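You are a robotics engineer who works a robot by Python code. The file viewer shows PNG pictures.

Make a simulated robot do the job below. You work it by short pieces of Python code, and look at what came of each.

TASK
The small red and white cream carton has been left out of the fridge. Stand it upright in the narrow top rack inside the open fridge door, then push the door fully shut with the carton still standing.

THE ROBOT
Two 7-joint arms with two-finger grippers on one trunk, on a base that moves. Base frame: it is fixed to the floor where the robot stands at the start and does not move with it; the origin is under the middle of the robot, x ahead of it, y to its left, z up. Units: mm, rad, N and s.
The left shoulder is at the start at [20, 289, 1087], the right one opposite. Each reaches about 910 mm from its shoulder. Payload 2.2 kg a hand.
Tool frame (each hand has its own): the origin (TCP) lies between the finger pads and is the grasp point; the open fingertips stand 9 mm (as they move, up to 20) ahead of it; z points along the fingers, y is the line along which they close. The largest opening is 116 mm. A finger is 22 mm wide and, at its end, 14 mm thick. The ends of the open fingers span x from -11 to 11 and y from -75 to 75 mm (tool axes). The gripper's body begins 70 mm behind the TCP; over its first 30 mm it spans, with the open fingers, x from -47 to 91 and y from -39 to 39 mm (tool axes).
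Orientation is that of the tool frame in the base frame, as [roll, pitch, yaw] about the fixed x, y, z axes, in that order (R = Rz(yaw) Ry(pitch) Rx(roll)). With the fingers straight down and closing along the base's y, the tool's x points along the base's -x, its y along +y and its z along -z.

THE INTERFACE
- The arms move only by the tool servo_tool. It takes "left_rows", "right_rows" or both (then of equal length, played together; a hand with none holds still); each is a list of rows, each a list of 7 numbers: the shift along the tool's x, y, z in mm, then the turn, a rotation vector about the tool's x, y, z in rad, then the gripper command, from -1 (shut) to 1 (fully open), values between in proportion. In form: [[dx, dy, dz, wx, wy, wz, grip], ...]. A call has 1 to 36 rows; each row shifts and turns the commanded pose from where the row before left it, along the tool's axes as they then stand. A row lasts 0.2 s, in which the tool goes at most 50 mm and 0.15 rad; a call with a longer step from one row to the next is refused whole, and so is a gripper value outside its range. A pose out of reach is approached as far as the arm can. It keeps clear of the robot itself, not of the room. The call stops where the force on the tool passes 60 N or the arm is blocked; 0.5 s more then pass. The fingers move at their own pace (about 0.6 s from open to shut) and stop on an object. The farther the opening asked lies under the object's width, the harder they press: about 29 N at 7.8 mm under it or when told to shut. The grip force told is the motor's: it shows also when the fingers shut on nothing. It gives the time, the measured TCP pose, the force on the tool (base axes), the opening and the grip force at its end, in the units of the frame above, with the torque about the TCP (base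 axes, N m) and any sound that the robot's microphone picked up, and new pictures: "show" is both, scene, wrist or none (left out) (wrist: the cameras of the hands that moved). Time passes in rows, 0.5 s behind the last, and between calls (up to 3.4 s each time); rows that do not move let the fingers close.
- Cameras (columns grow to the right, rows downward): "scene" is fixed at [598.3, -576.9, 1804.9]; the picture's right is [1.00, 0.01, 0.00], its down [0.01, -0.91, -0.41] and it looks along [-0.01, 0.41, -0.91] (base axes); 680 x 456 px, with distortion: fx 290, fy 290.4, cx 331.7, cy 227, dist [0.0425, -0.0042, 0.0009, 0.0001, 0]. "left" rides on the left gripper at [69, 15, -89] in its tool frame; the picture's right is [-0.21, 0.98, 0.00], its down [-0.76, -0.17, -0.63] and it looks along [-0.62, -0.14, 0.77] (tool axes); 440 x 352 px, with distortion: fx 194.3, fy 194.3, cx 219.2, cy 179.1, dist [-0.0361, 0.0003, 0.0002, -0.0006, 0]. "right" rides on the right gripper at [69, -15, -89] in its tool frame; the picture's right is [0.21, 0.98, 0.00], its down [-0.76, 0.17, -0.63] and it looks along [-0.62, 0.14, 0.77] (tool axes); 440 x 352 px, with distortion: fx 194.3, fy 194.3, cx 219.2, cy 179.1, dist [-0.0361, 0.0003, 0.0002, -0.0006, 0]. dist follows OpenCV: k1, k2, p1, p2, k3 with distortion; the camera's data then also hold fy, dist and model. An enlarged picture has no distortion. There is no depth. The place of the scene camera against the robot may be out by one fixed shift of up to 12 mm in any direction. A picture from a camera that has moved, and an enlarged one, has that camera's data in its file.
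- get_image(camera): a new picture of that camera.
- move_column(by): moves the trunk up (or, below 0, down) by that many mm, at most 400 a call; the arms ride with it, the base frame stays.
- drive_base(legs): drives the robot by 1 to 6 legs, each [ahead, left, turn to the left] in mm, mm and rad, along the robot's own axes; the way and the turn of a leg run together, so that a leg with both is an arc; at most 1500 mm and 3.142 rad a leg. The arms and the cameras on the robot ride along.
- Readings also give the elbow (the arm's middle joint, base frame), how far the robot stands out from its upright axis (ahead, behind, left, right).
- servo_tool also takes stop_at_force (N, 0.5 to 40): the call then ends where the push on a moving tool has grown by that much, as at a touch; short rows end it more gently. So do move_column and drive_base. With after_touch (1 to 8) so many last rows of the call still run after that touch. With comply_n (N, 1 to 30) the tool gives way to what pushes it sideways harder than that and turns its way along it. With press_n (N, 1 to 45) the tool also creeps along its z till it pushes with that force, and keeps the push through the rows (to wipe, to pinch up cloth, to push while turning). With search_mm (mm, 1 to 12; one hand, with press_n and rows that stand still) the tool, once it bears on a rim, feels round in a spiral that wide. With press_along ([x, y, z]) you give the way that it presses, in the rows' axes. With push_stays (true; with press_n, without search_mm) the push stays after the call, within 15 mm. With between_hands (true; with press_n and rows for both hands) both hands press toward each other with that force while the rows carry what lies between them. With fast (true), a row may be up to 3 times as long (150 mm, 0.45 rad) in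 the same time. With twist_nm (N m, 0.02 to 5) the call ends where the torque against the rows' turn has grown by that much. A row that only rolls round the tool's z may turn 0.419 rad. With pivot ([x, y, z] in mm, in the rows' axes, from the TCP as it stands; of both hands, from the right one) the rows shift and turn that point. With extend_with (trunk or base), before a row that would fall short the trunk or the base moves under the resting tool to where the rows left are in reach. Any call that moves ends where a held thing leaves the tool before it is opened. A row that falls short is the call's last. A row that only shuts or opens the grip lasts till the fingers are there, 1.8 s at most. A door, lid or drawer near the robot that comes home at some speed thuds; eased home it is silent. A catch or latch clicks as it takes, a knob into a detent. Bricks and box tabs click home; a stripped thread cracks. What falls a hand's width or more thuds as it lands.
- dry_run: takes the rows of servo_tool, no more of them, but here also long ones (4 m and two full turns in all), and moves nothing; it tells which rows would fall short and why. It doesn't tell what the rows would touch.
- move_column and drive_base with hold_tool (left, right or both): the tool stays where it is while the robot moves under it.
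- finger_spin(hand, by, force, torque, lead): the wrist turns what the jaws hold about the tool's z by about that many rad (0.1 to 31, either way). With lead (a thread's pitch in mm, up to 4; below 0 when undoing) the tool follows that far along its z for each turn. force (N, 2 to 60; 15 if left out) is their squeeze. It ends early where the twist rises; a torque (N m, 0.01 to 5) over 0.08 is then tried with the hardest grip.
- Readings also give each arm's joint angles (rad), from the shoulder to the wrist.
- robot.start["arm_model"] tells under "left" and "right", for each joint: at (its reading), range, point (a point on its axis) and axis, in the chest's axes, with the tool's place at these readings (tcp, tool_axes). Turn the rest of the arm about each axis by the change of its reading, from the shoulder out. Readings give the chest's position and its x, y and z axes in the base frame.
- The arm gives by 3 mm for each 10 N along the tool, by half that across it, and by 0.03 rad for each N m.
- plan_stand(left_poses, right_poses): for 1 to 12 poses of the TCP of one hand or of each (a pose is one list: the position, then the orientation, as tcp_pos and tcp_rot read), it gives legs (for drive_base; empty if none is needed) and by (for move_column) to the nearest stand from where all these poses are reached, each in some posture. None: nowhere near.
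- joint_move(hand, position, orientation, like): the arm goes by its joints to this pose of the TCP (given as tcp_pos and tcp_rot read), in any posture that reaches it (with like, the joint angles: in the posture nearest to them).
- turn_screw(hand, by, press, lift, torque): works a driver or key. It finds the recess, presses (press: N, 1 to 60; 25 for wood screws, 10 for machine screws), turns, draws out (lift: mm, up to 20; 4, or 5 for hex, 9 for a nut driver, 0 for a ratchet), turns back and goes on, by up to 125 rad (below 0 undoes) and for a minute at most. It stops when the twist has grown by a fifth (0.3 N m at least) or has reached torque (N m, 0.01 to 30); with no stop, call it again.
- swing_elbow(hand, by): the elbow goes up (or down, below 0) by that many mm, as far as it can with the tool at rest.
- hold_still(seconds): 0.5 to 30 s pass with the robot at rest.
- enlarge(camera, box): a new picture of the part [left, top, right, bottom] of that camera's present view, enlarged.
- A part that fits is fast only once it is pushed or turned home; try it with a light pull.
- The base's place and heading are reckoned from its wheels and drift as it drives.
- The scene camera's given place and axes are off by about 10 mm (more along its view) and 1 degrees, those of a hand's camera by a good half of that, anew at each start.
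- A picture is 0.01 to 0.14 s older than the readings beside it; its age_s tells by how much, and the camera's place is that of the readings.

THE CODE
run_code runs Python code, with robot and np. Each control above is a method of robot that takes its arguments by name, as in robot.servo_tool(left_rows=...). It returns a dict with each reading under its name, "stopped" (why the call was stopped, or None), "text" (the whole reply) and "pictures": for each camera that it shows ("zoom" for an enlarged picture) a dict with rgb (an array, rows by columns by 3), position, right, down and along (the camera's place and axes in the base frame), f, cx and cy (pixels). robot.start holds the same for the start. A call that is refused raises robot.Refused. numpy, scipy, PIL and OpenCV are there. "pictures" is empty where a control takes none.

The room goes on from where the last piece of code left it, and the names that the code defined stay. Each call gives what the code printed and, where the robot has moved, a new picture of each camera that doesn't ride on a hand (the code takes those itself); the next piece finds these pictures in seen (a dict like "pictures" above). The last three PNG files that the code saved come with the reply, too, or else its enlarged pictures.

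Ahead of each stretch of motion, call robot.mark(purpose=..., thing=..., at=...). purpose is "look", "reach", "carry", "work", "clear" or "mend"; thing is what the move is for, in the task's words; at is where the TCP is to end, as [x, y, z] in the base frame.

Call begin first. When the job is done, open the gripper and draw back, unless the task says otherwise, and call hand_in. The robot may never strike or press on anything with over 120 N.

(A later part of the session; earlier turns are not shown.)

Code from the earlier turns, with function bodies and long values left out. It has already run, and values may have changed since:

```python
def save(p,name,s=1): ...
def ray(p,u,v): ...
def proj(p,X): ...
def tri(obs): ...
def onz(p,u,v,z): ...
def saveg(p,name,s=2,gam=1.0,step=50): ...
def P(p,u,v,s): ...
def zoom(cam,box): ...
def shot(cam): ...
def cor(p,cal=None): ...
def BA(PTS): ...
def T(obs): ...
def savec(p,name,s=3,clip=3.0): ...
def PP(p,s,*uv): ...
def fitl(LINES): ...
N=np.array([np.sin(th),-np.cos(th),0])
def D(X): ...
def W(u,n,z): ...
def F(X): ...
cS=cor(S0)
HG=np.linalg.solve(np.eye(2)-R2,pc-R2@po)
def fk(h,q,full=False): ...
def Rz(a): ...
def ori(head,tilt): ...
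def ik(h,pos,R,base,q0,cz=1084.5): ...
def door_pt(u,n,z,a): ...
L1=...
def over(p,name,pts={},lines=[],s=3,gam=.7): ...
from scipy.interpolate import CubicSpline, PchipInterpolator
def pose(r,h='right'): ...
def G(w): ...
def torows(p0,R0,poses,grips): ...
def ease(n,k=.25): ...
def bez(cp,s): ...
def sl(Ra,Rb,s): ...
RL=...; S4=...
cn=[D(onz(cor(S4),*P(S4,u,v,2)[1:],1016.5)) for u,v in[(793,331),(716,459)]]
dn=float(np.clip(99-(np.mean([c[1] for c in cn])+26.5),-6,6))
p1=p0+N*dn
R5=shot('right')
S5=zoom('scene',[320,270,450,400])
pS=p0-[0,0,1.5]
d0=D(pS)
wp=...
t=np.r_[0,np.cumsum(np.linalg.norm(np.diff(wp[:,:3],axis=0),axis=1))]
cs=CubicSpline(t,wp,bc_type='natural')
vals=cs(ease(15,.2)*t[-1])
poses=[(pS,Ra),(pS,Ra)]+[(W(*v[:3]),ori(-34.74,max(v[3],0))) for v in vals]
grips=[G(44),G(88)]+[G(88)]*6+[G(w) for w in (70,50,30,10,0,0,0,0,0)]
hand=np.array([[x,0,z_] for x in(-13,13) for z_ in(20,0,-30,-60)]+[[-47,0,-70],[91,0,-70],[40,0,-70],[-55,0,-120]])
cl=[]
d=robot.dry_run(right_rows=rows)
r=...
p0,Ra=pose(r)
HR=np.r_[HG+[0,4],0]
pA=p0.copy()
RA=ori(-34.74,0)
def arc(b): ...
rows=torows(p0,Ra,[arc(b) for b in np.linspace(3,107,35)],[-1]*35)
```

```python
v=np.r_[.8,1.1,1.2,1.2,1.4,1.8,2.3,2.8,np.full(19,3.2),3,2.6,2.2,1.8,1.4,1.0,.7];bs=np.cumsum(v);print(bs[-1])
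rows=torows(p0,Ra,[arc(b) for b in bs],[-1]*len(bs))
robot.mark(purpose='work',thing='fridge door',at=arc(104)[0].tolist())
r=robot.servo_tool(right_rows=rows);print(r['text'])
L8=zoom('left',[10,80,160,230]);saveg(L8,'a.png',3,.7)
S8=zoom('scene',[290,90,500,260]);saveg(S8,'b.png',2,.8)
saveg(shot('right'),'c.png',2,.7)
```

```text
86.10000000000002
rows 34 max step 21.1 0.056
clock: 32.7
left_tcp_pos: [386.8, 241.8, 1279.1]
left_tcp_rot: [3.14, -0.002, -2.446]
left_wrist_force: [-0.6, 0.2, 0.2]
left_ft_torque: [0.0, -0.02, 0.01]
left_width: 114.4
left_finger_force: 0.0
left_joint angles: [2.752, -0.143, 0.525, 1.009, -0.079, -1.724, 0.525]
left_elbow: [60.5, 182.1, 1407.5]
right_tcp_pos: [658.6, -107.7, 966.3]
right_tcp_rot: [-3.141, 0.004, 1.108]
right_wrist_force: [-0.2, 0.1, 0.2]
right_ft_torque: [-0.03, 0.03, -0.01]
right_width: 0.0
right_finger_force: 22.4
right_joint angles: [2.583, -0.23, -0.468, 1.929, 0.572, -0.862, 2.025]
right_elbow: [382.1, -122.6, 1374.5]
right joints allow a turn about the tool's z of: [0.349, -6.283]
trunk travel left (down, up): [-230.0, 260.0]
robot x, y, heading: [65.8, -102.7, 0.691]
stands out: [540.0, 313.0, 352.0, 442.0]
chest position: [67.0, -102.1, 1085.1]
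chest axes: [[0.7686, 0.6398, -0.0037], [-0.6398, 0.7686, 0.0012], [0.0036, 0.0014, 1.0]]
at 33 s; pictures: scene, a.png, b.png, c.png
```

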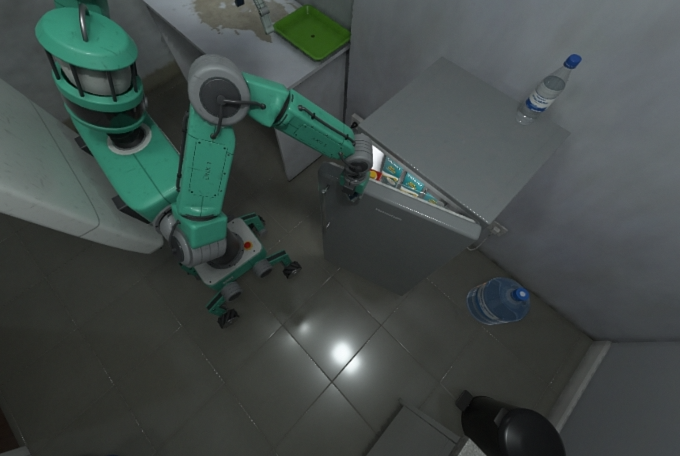

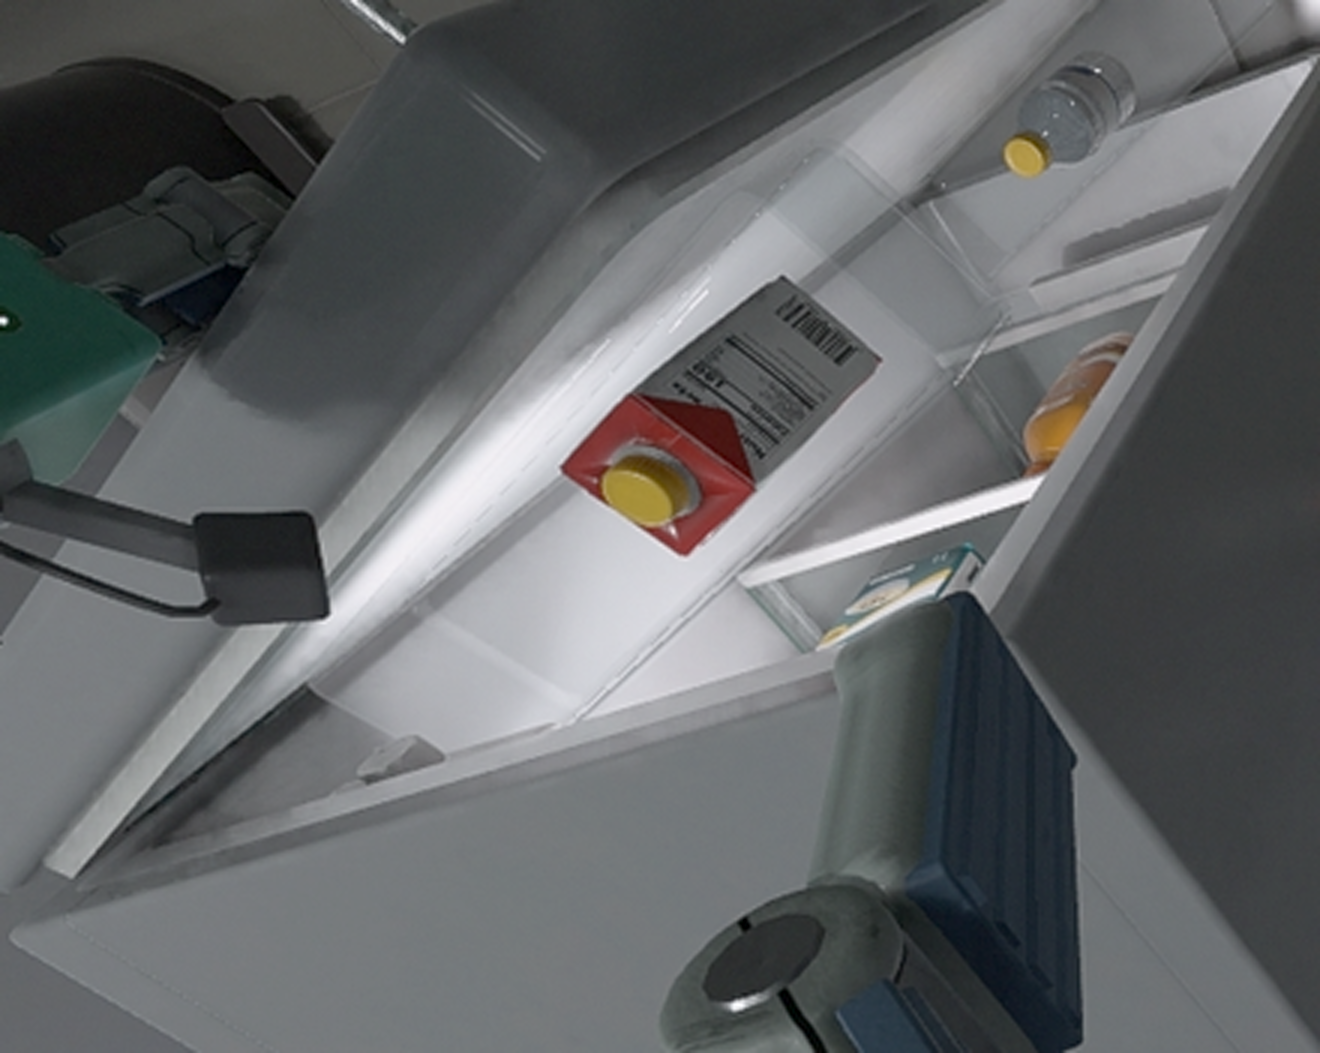

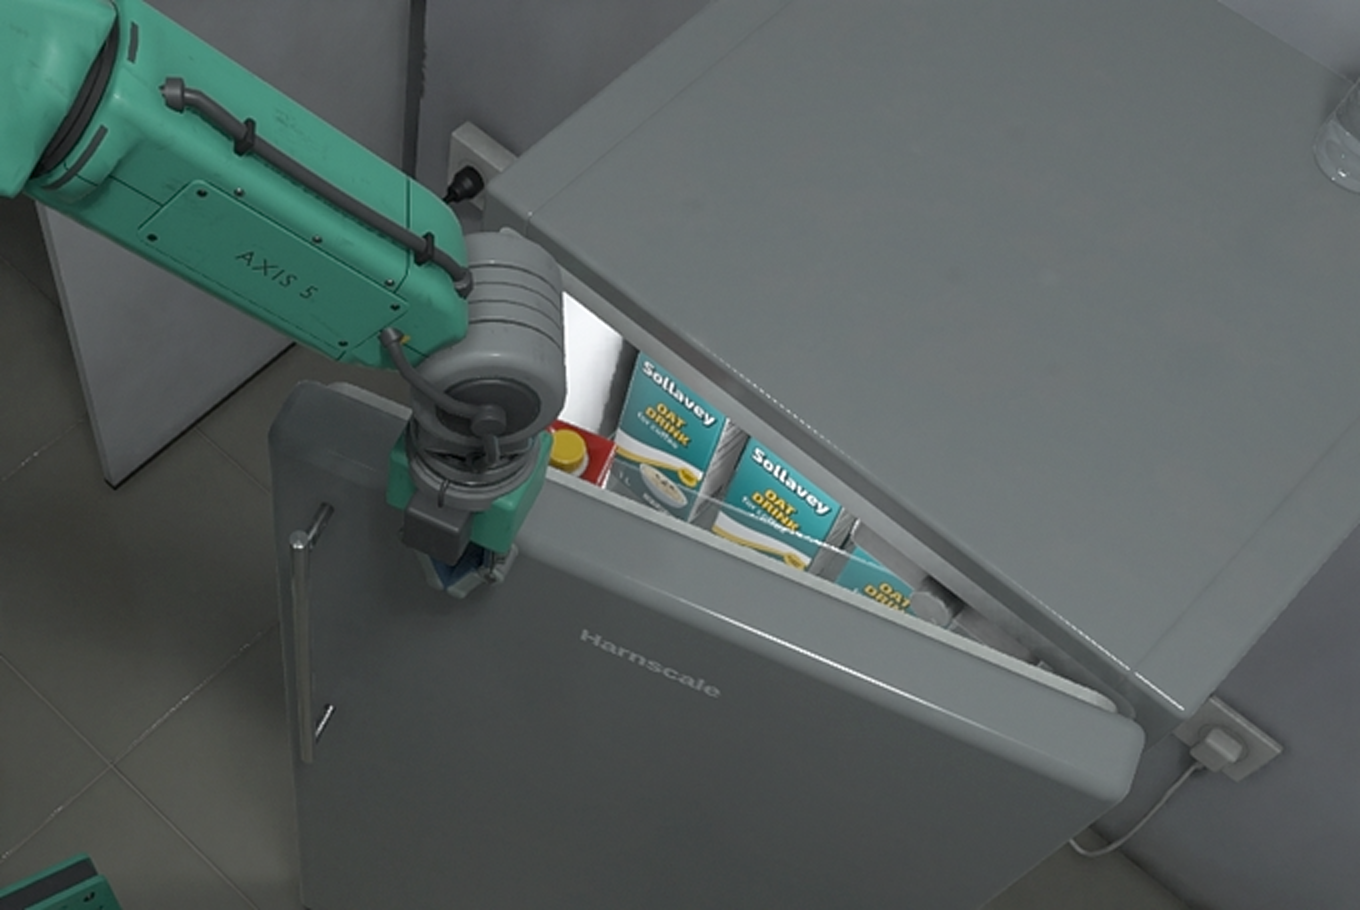

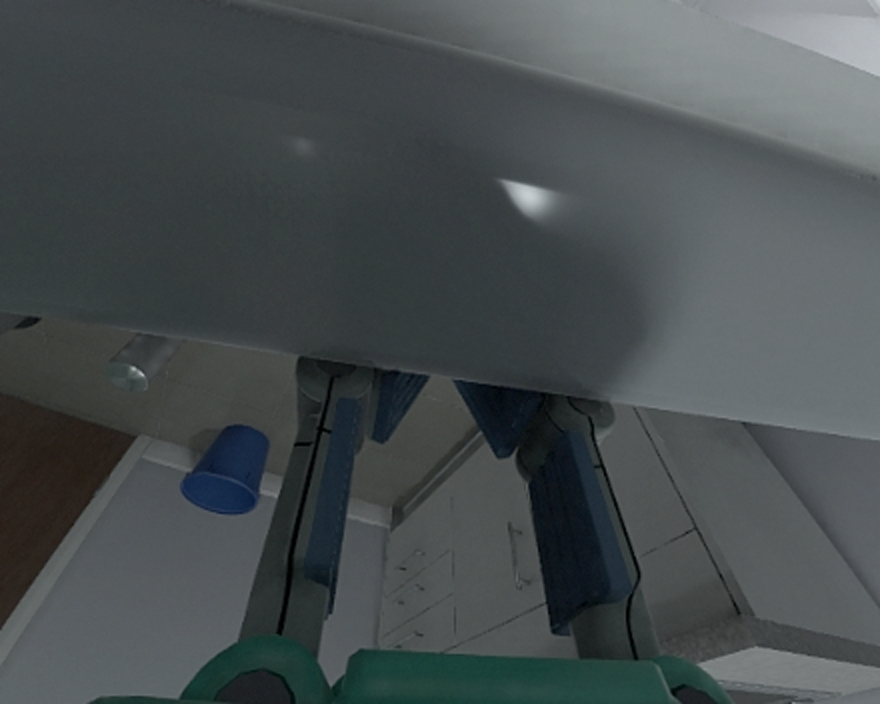

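```python
bs2=np.arange(bs[-1]+.75,108.2,.75)
poses=[(arc(b)[0],arc(min(b,102))[1]) for b in bs2]
rows=torows(*arc(bs[-1]),poses,[-1]*len(poses))
robot.mark(purpose='work',thing='fridge door',at=arc(104)[0].tolist())
r=robot.servo_tool(right_rows=rows,stop_at_force=12);print(r['text'],F(pose(r)[0]))
L9=zoom('left',[0,110,160,250]);saveg(L9,'a.png',3,.7)
S9=zoom('scene',[290,90,500,260])
over(S9,'b.png',lines=[(door_pt(20,50,985,100),door_pt(515,50,985,100)),(door_pt(20,-11.7,992.8,100),door_pt(525,-11.7,992.8,100))],s=2)
saveg(shot('right'),'c.png',2,.7)
```

```text
rows 29 max step 4.9 0.013
clock: 38.7
left_tcp_pos: [387.8, 240.4, 1280.3]
left_tcp_rot: [3.14, -0.002, -2.446]
left_wrist_force: [0.5, -0.4, 0.5]
left_ft_torque: [0.03, -0.02, 0.01]
left_width: 114.4
left_finger_force: 0.1
left_joint angles: [2.751, -0.143, 0.525, 1.005, -0.079, -1.726, 0.525]
left_elbow: [62.0, 181.2, 1404.5]
right_tcp_pos: [722.7, -3.3, 965.7]
right_tcp_rot: [3.139, -0.006, 0.818]
right_wrist_force: [-3.1, -4.4, 0.2]
right_ft_torque: [0.11, -0.1, -0.14]
right_width: 0.0
right_finger_force: 21.8
right_joint angles: [2.368, -0.232, -0.442, 1.491, 0.543, -1.035, 2.539]
right_elbow: [423.1, -84.4, 1321.9]
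right joints allow a turn about the tool's z of: [0.524, -6.283]
trunk travel left (down, up): [-230.0, 260.0]
robot x, y, heading: [65.7, -102.7, 0.691]
stands out: [666.0, 313.0, 352.0, 397.0]
chest position: [67.5, -102.9, 1086.1]
chest axes: [[0.7685, 0.6399, -0.0031], [-0.6399, 0.7685, 0.0014], [0.0033, 0.0009, 1.0]]
heard: click
stopped in row 28 (right hand): the force on the tool changed by as much as was asked; the commanded pose now lies on the row's line, as far along as the tool got [-80.8 351.2 965.7]
at 39 s; pictures: scene, a.png, b.png, c.png
```

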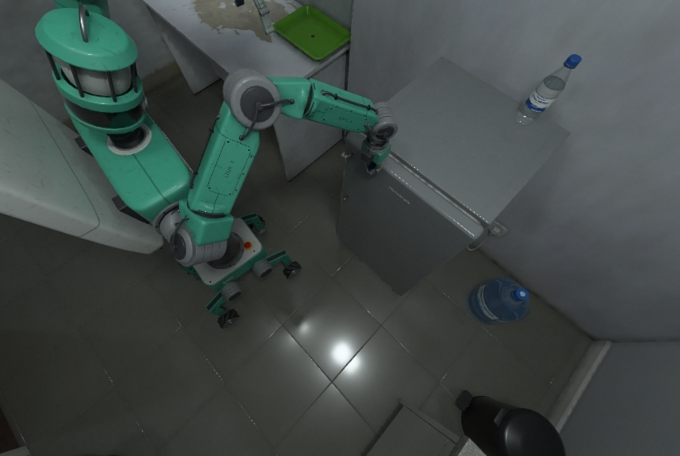

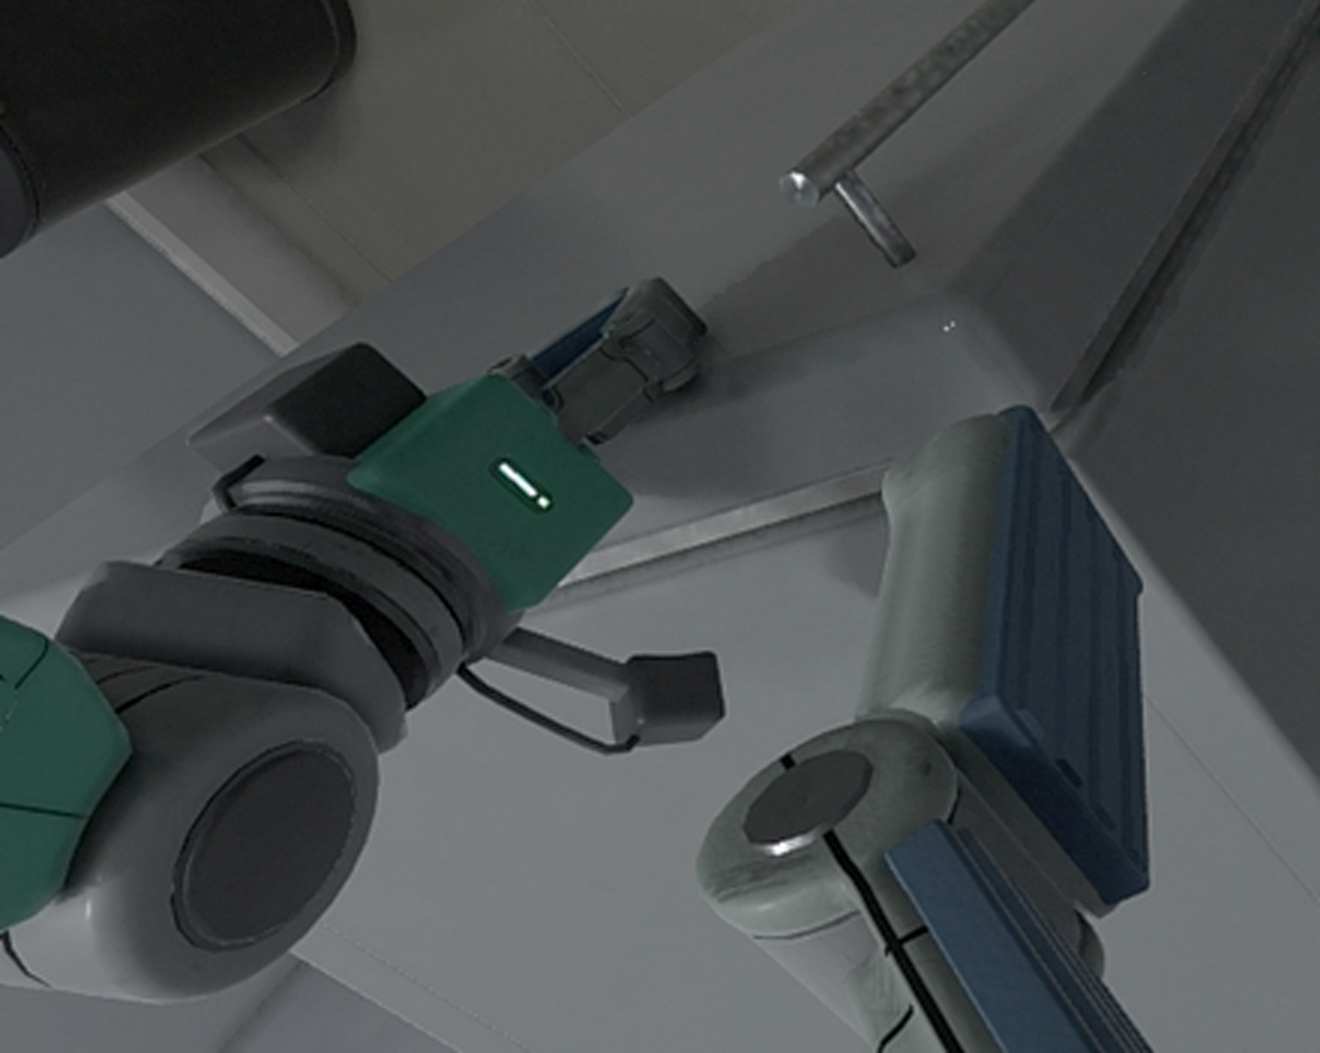

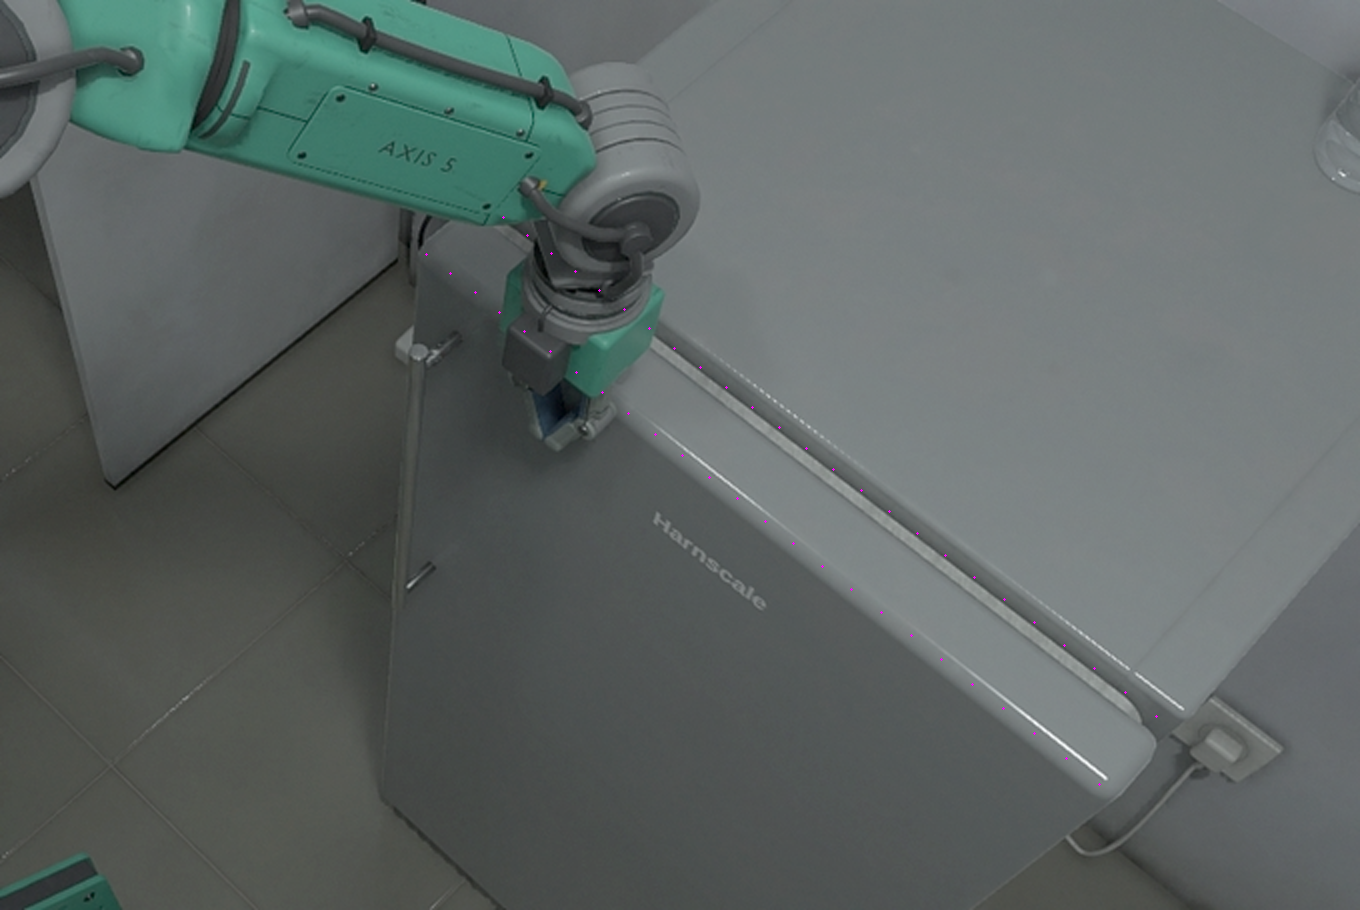

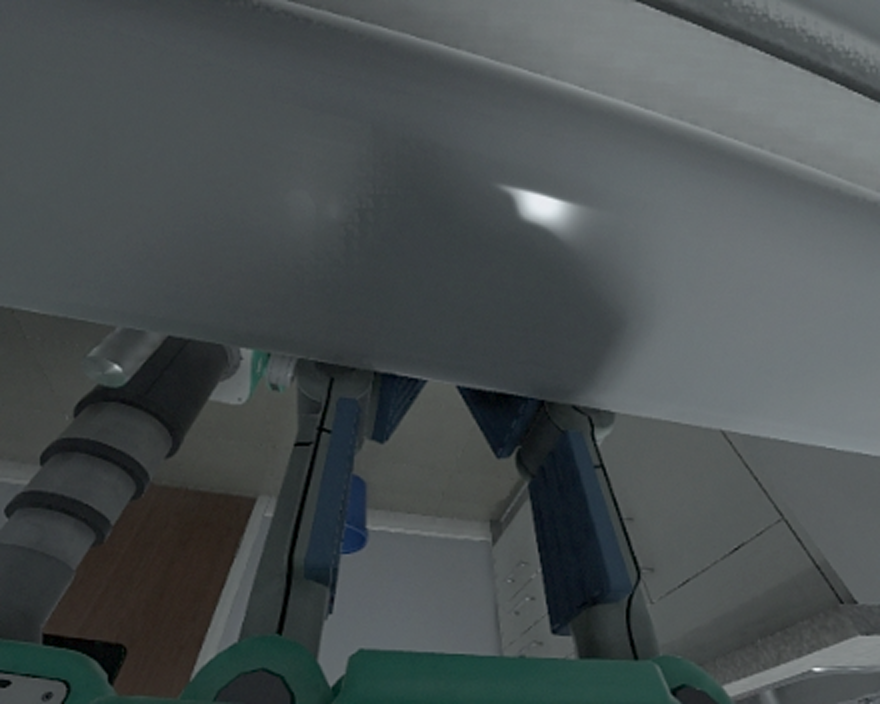

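```python
p0,Ra=pose(r);pe=p0+[-65,-135,110]
ss=ease(9)
poses=[(bez([p0,p0+[-45,-60,25],pe],s),Rz(.5*s*s)@Ra) for s in ss]
rows=torows(p0,Ra,poses,[-1,-1,-1,-.6,-.1,.4,.9,1,1])
robot.mark(purpose='clear',thing='fridge door',at=pe.tolist())
r=robot.servo_tool(right_rows=rows);print(r['text'])
saveg(zoom('scene',[335,100,500,255]),'a.png',2,.8)
saveg(zoom('left',[0,70,200,250]),'b.png',3,.7)
```

```text
rows 9 max step 30.2 0.114
clock: 41.0
left_tcp_pos: [388.6, 241.4, 1279.3]
left_tcp_rot: [3.14, -0.002, -2.446]
left_wrist_force: [0.6, 0.0, -1.2]
left_ft_torque: [-0.04, -0.01, -0.01]
left_width: 114.4
left_finger_force: 0.1
left_joint angles: [2.751, -0.143, 0.525, 1.005, -0.079, -1.726, 0.525]
left_elbow: [62.7, 182.3, 1405.1]
right_tcp_pos: [659.7, -135.3, 1076.0]
right_tcp_rot: [-3.14, 0.004, 1.326]
right_wrist_force: [-0.5, 0.4, -0.2]
right_ft_torque: [-0.01, 0.0, 0.01]
right_width: 114.0
right_finger_force: 0.1
right_joint angles: [2.812, -0.136, -0.45, 1.841, 0.295, -1.072, 1.972]
right_elbow: [349.5, -193.7, 1418.8]
right joints allow a turn about the tool's z of: [1.047, -6.109]
trunk travel left (down, up): [-230.0, 260.0]
robot x, y, heading: [65.7, -102.8, 0.691]
stands out: [524.0, 313.0, 352.0, 473.0]
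chest position: [67.7, -102.8, 1086.1]
chest axes: [[0.7686, 0.6397, -0.0035], [-0.6397, 0.7686, 0.0014], [0.0036, 0.0012, 1.0]]
at 41 s; pictures: scene, a.png, b.png
```

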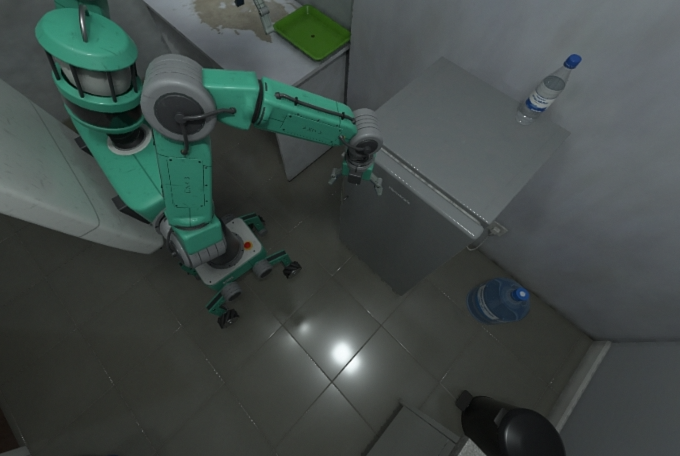

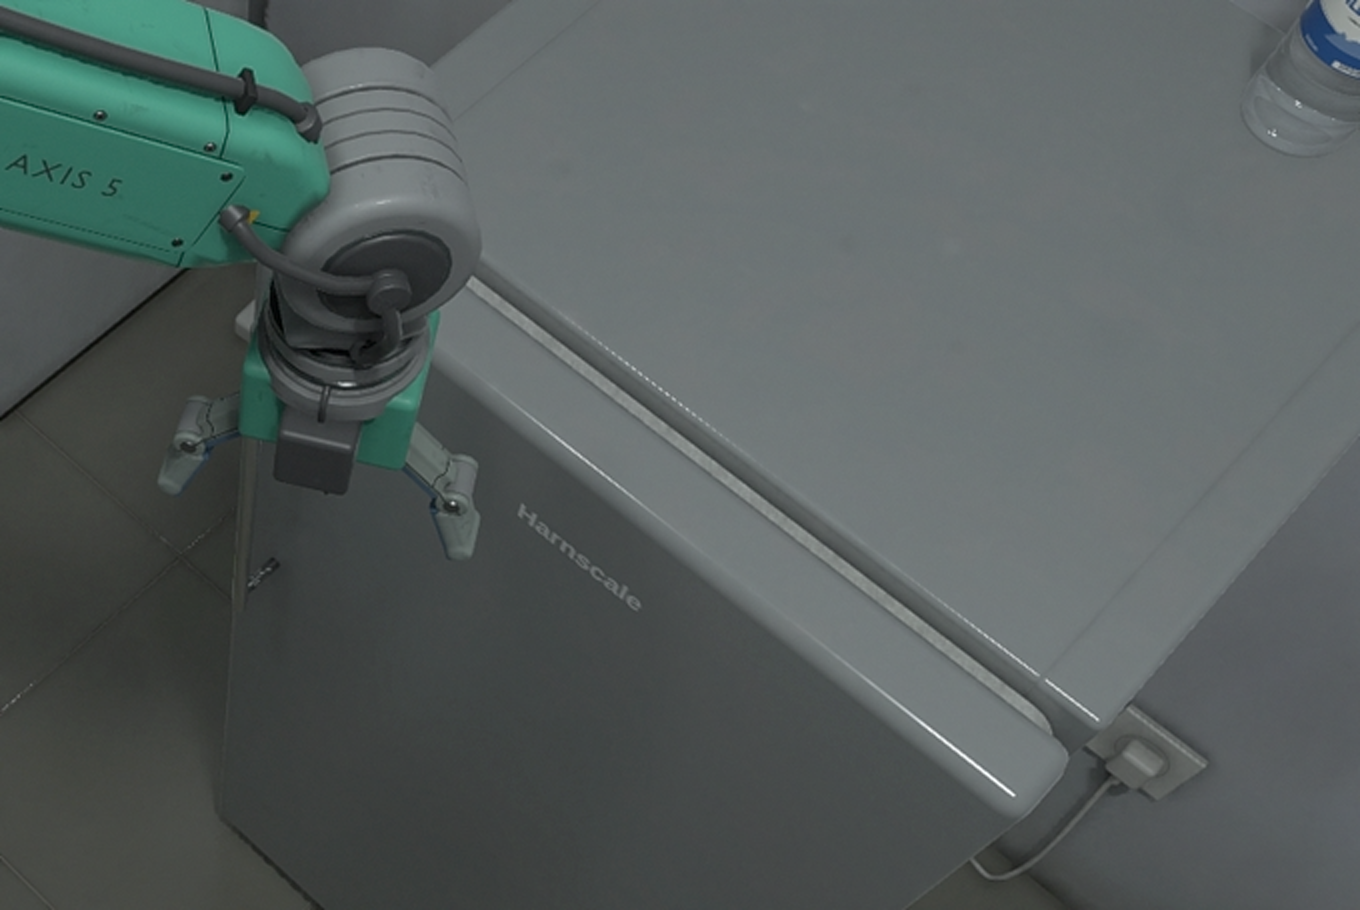

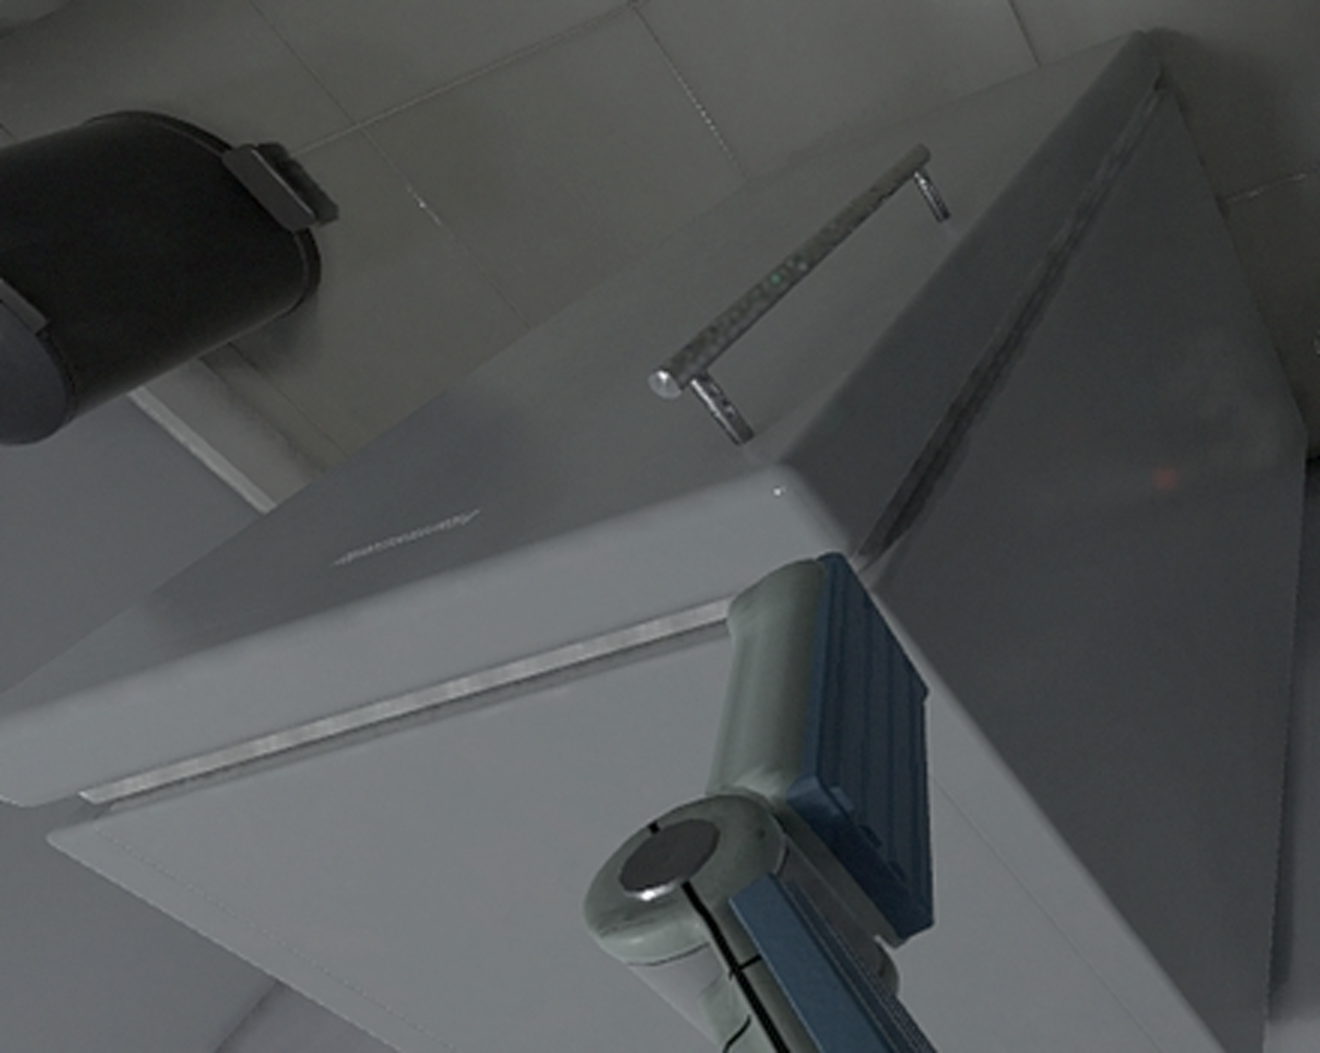

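Request:
hand_in()

```text
Handed in.
```

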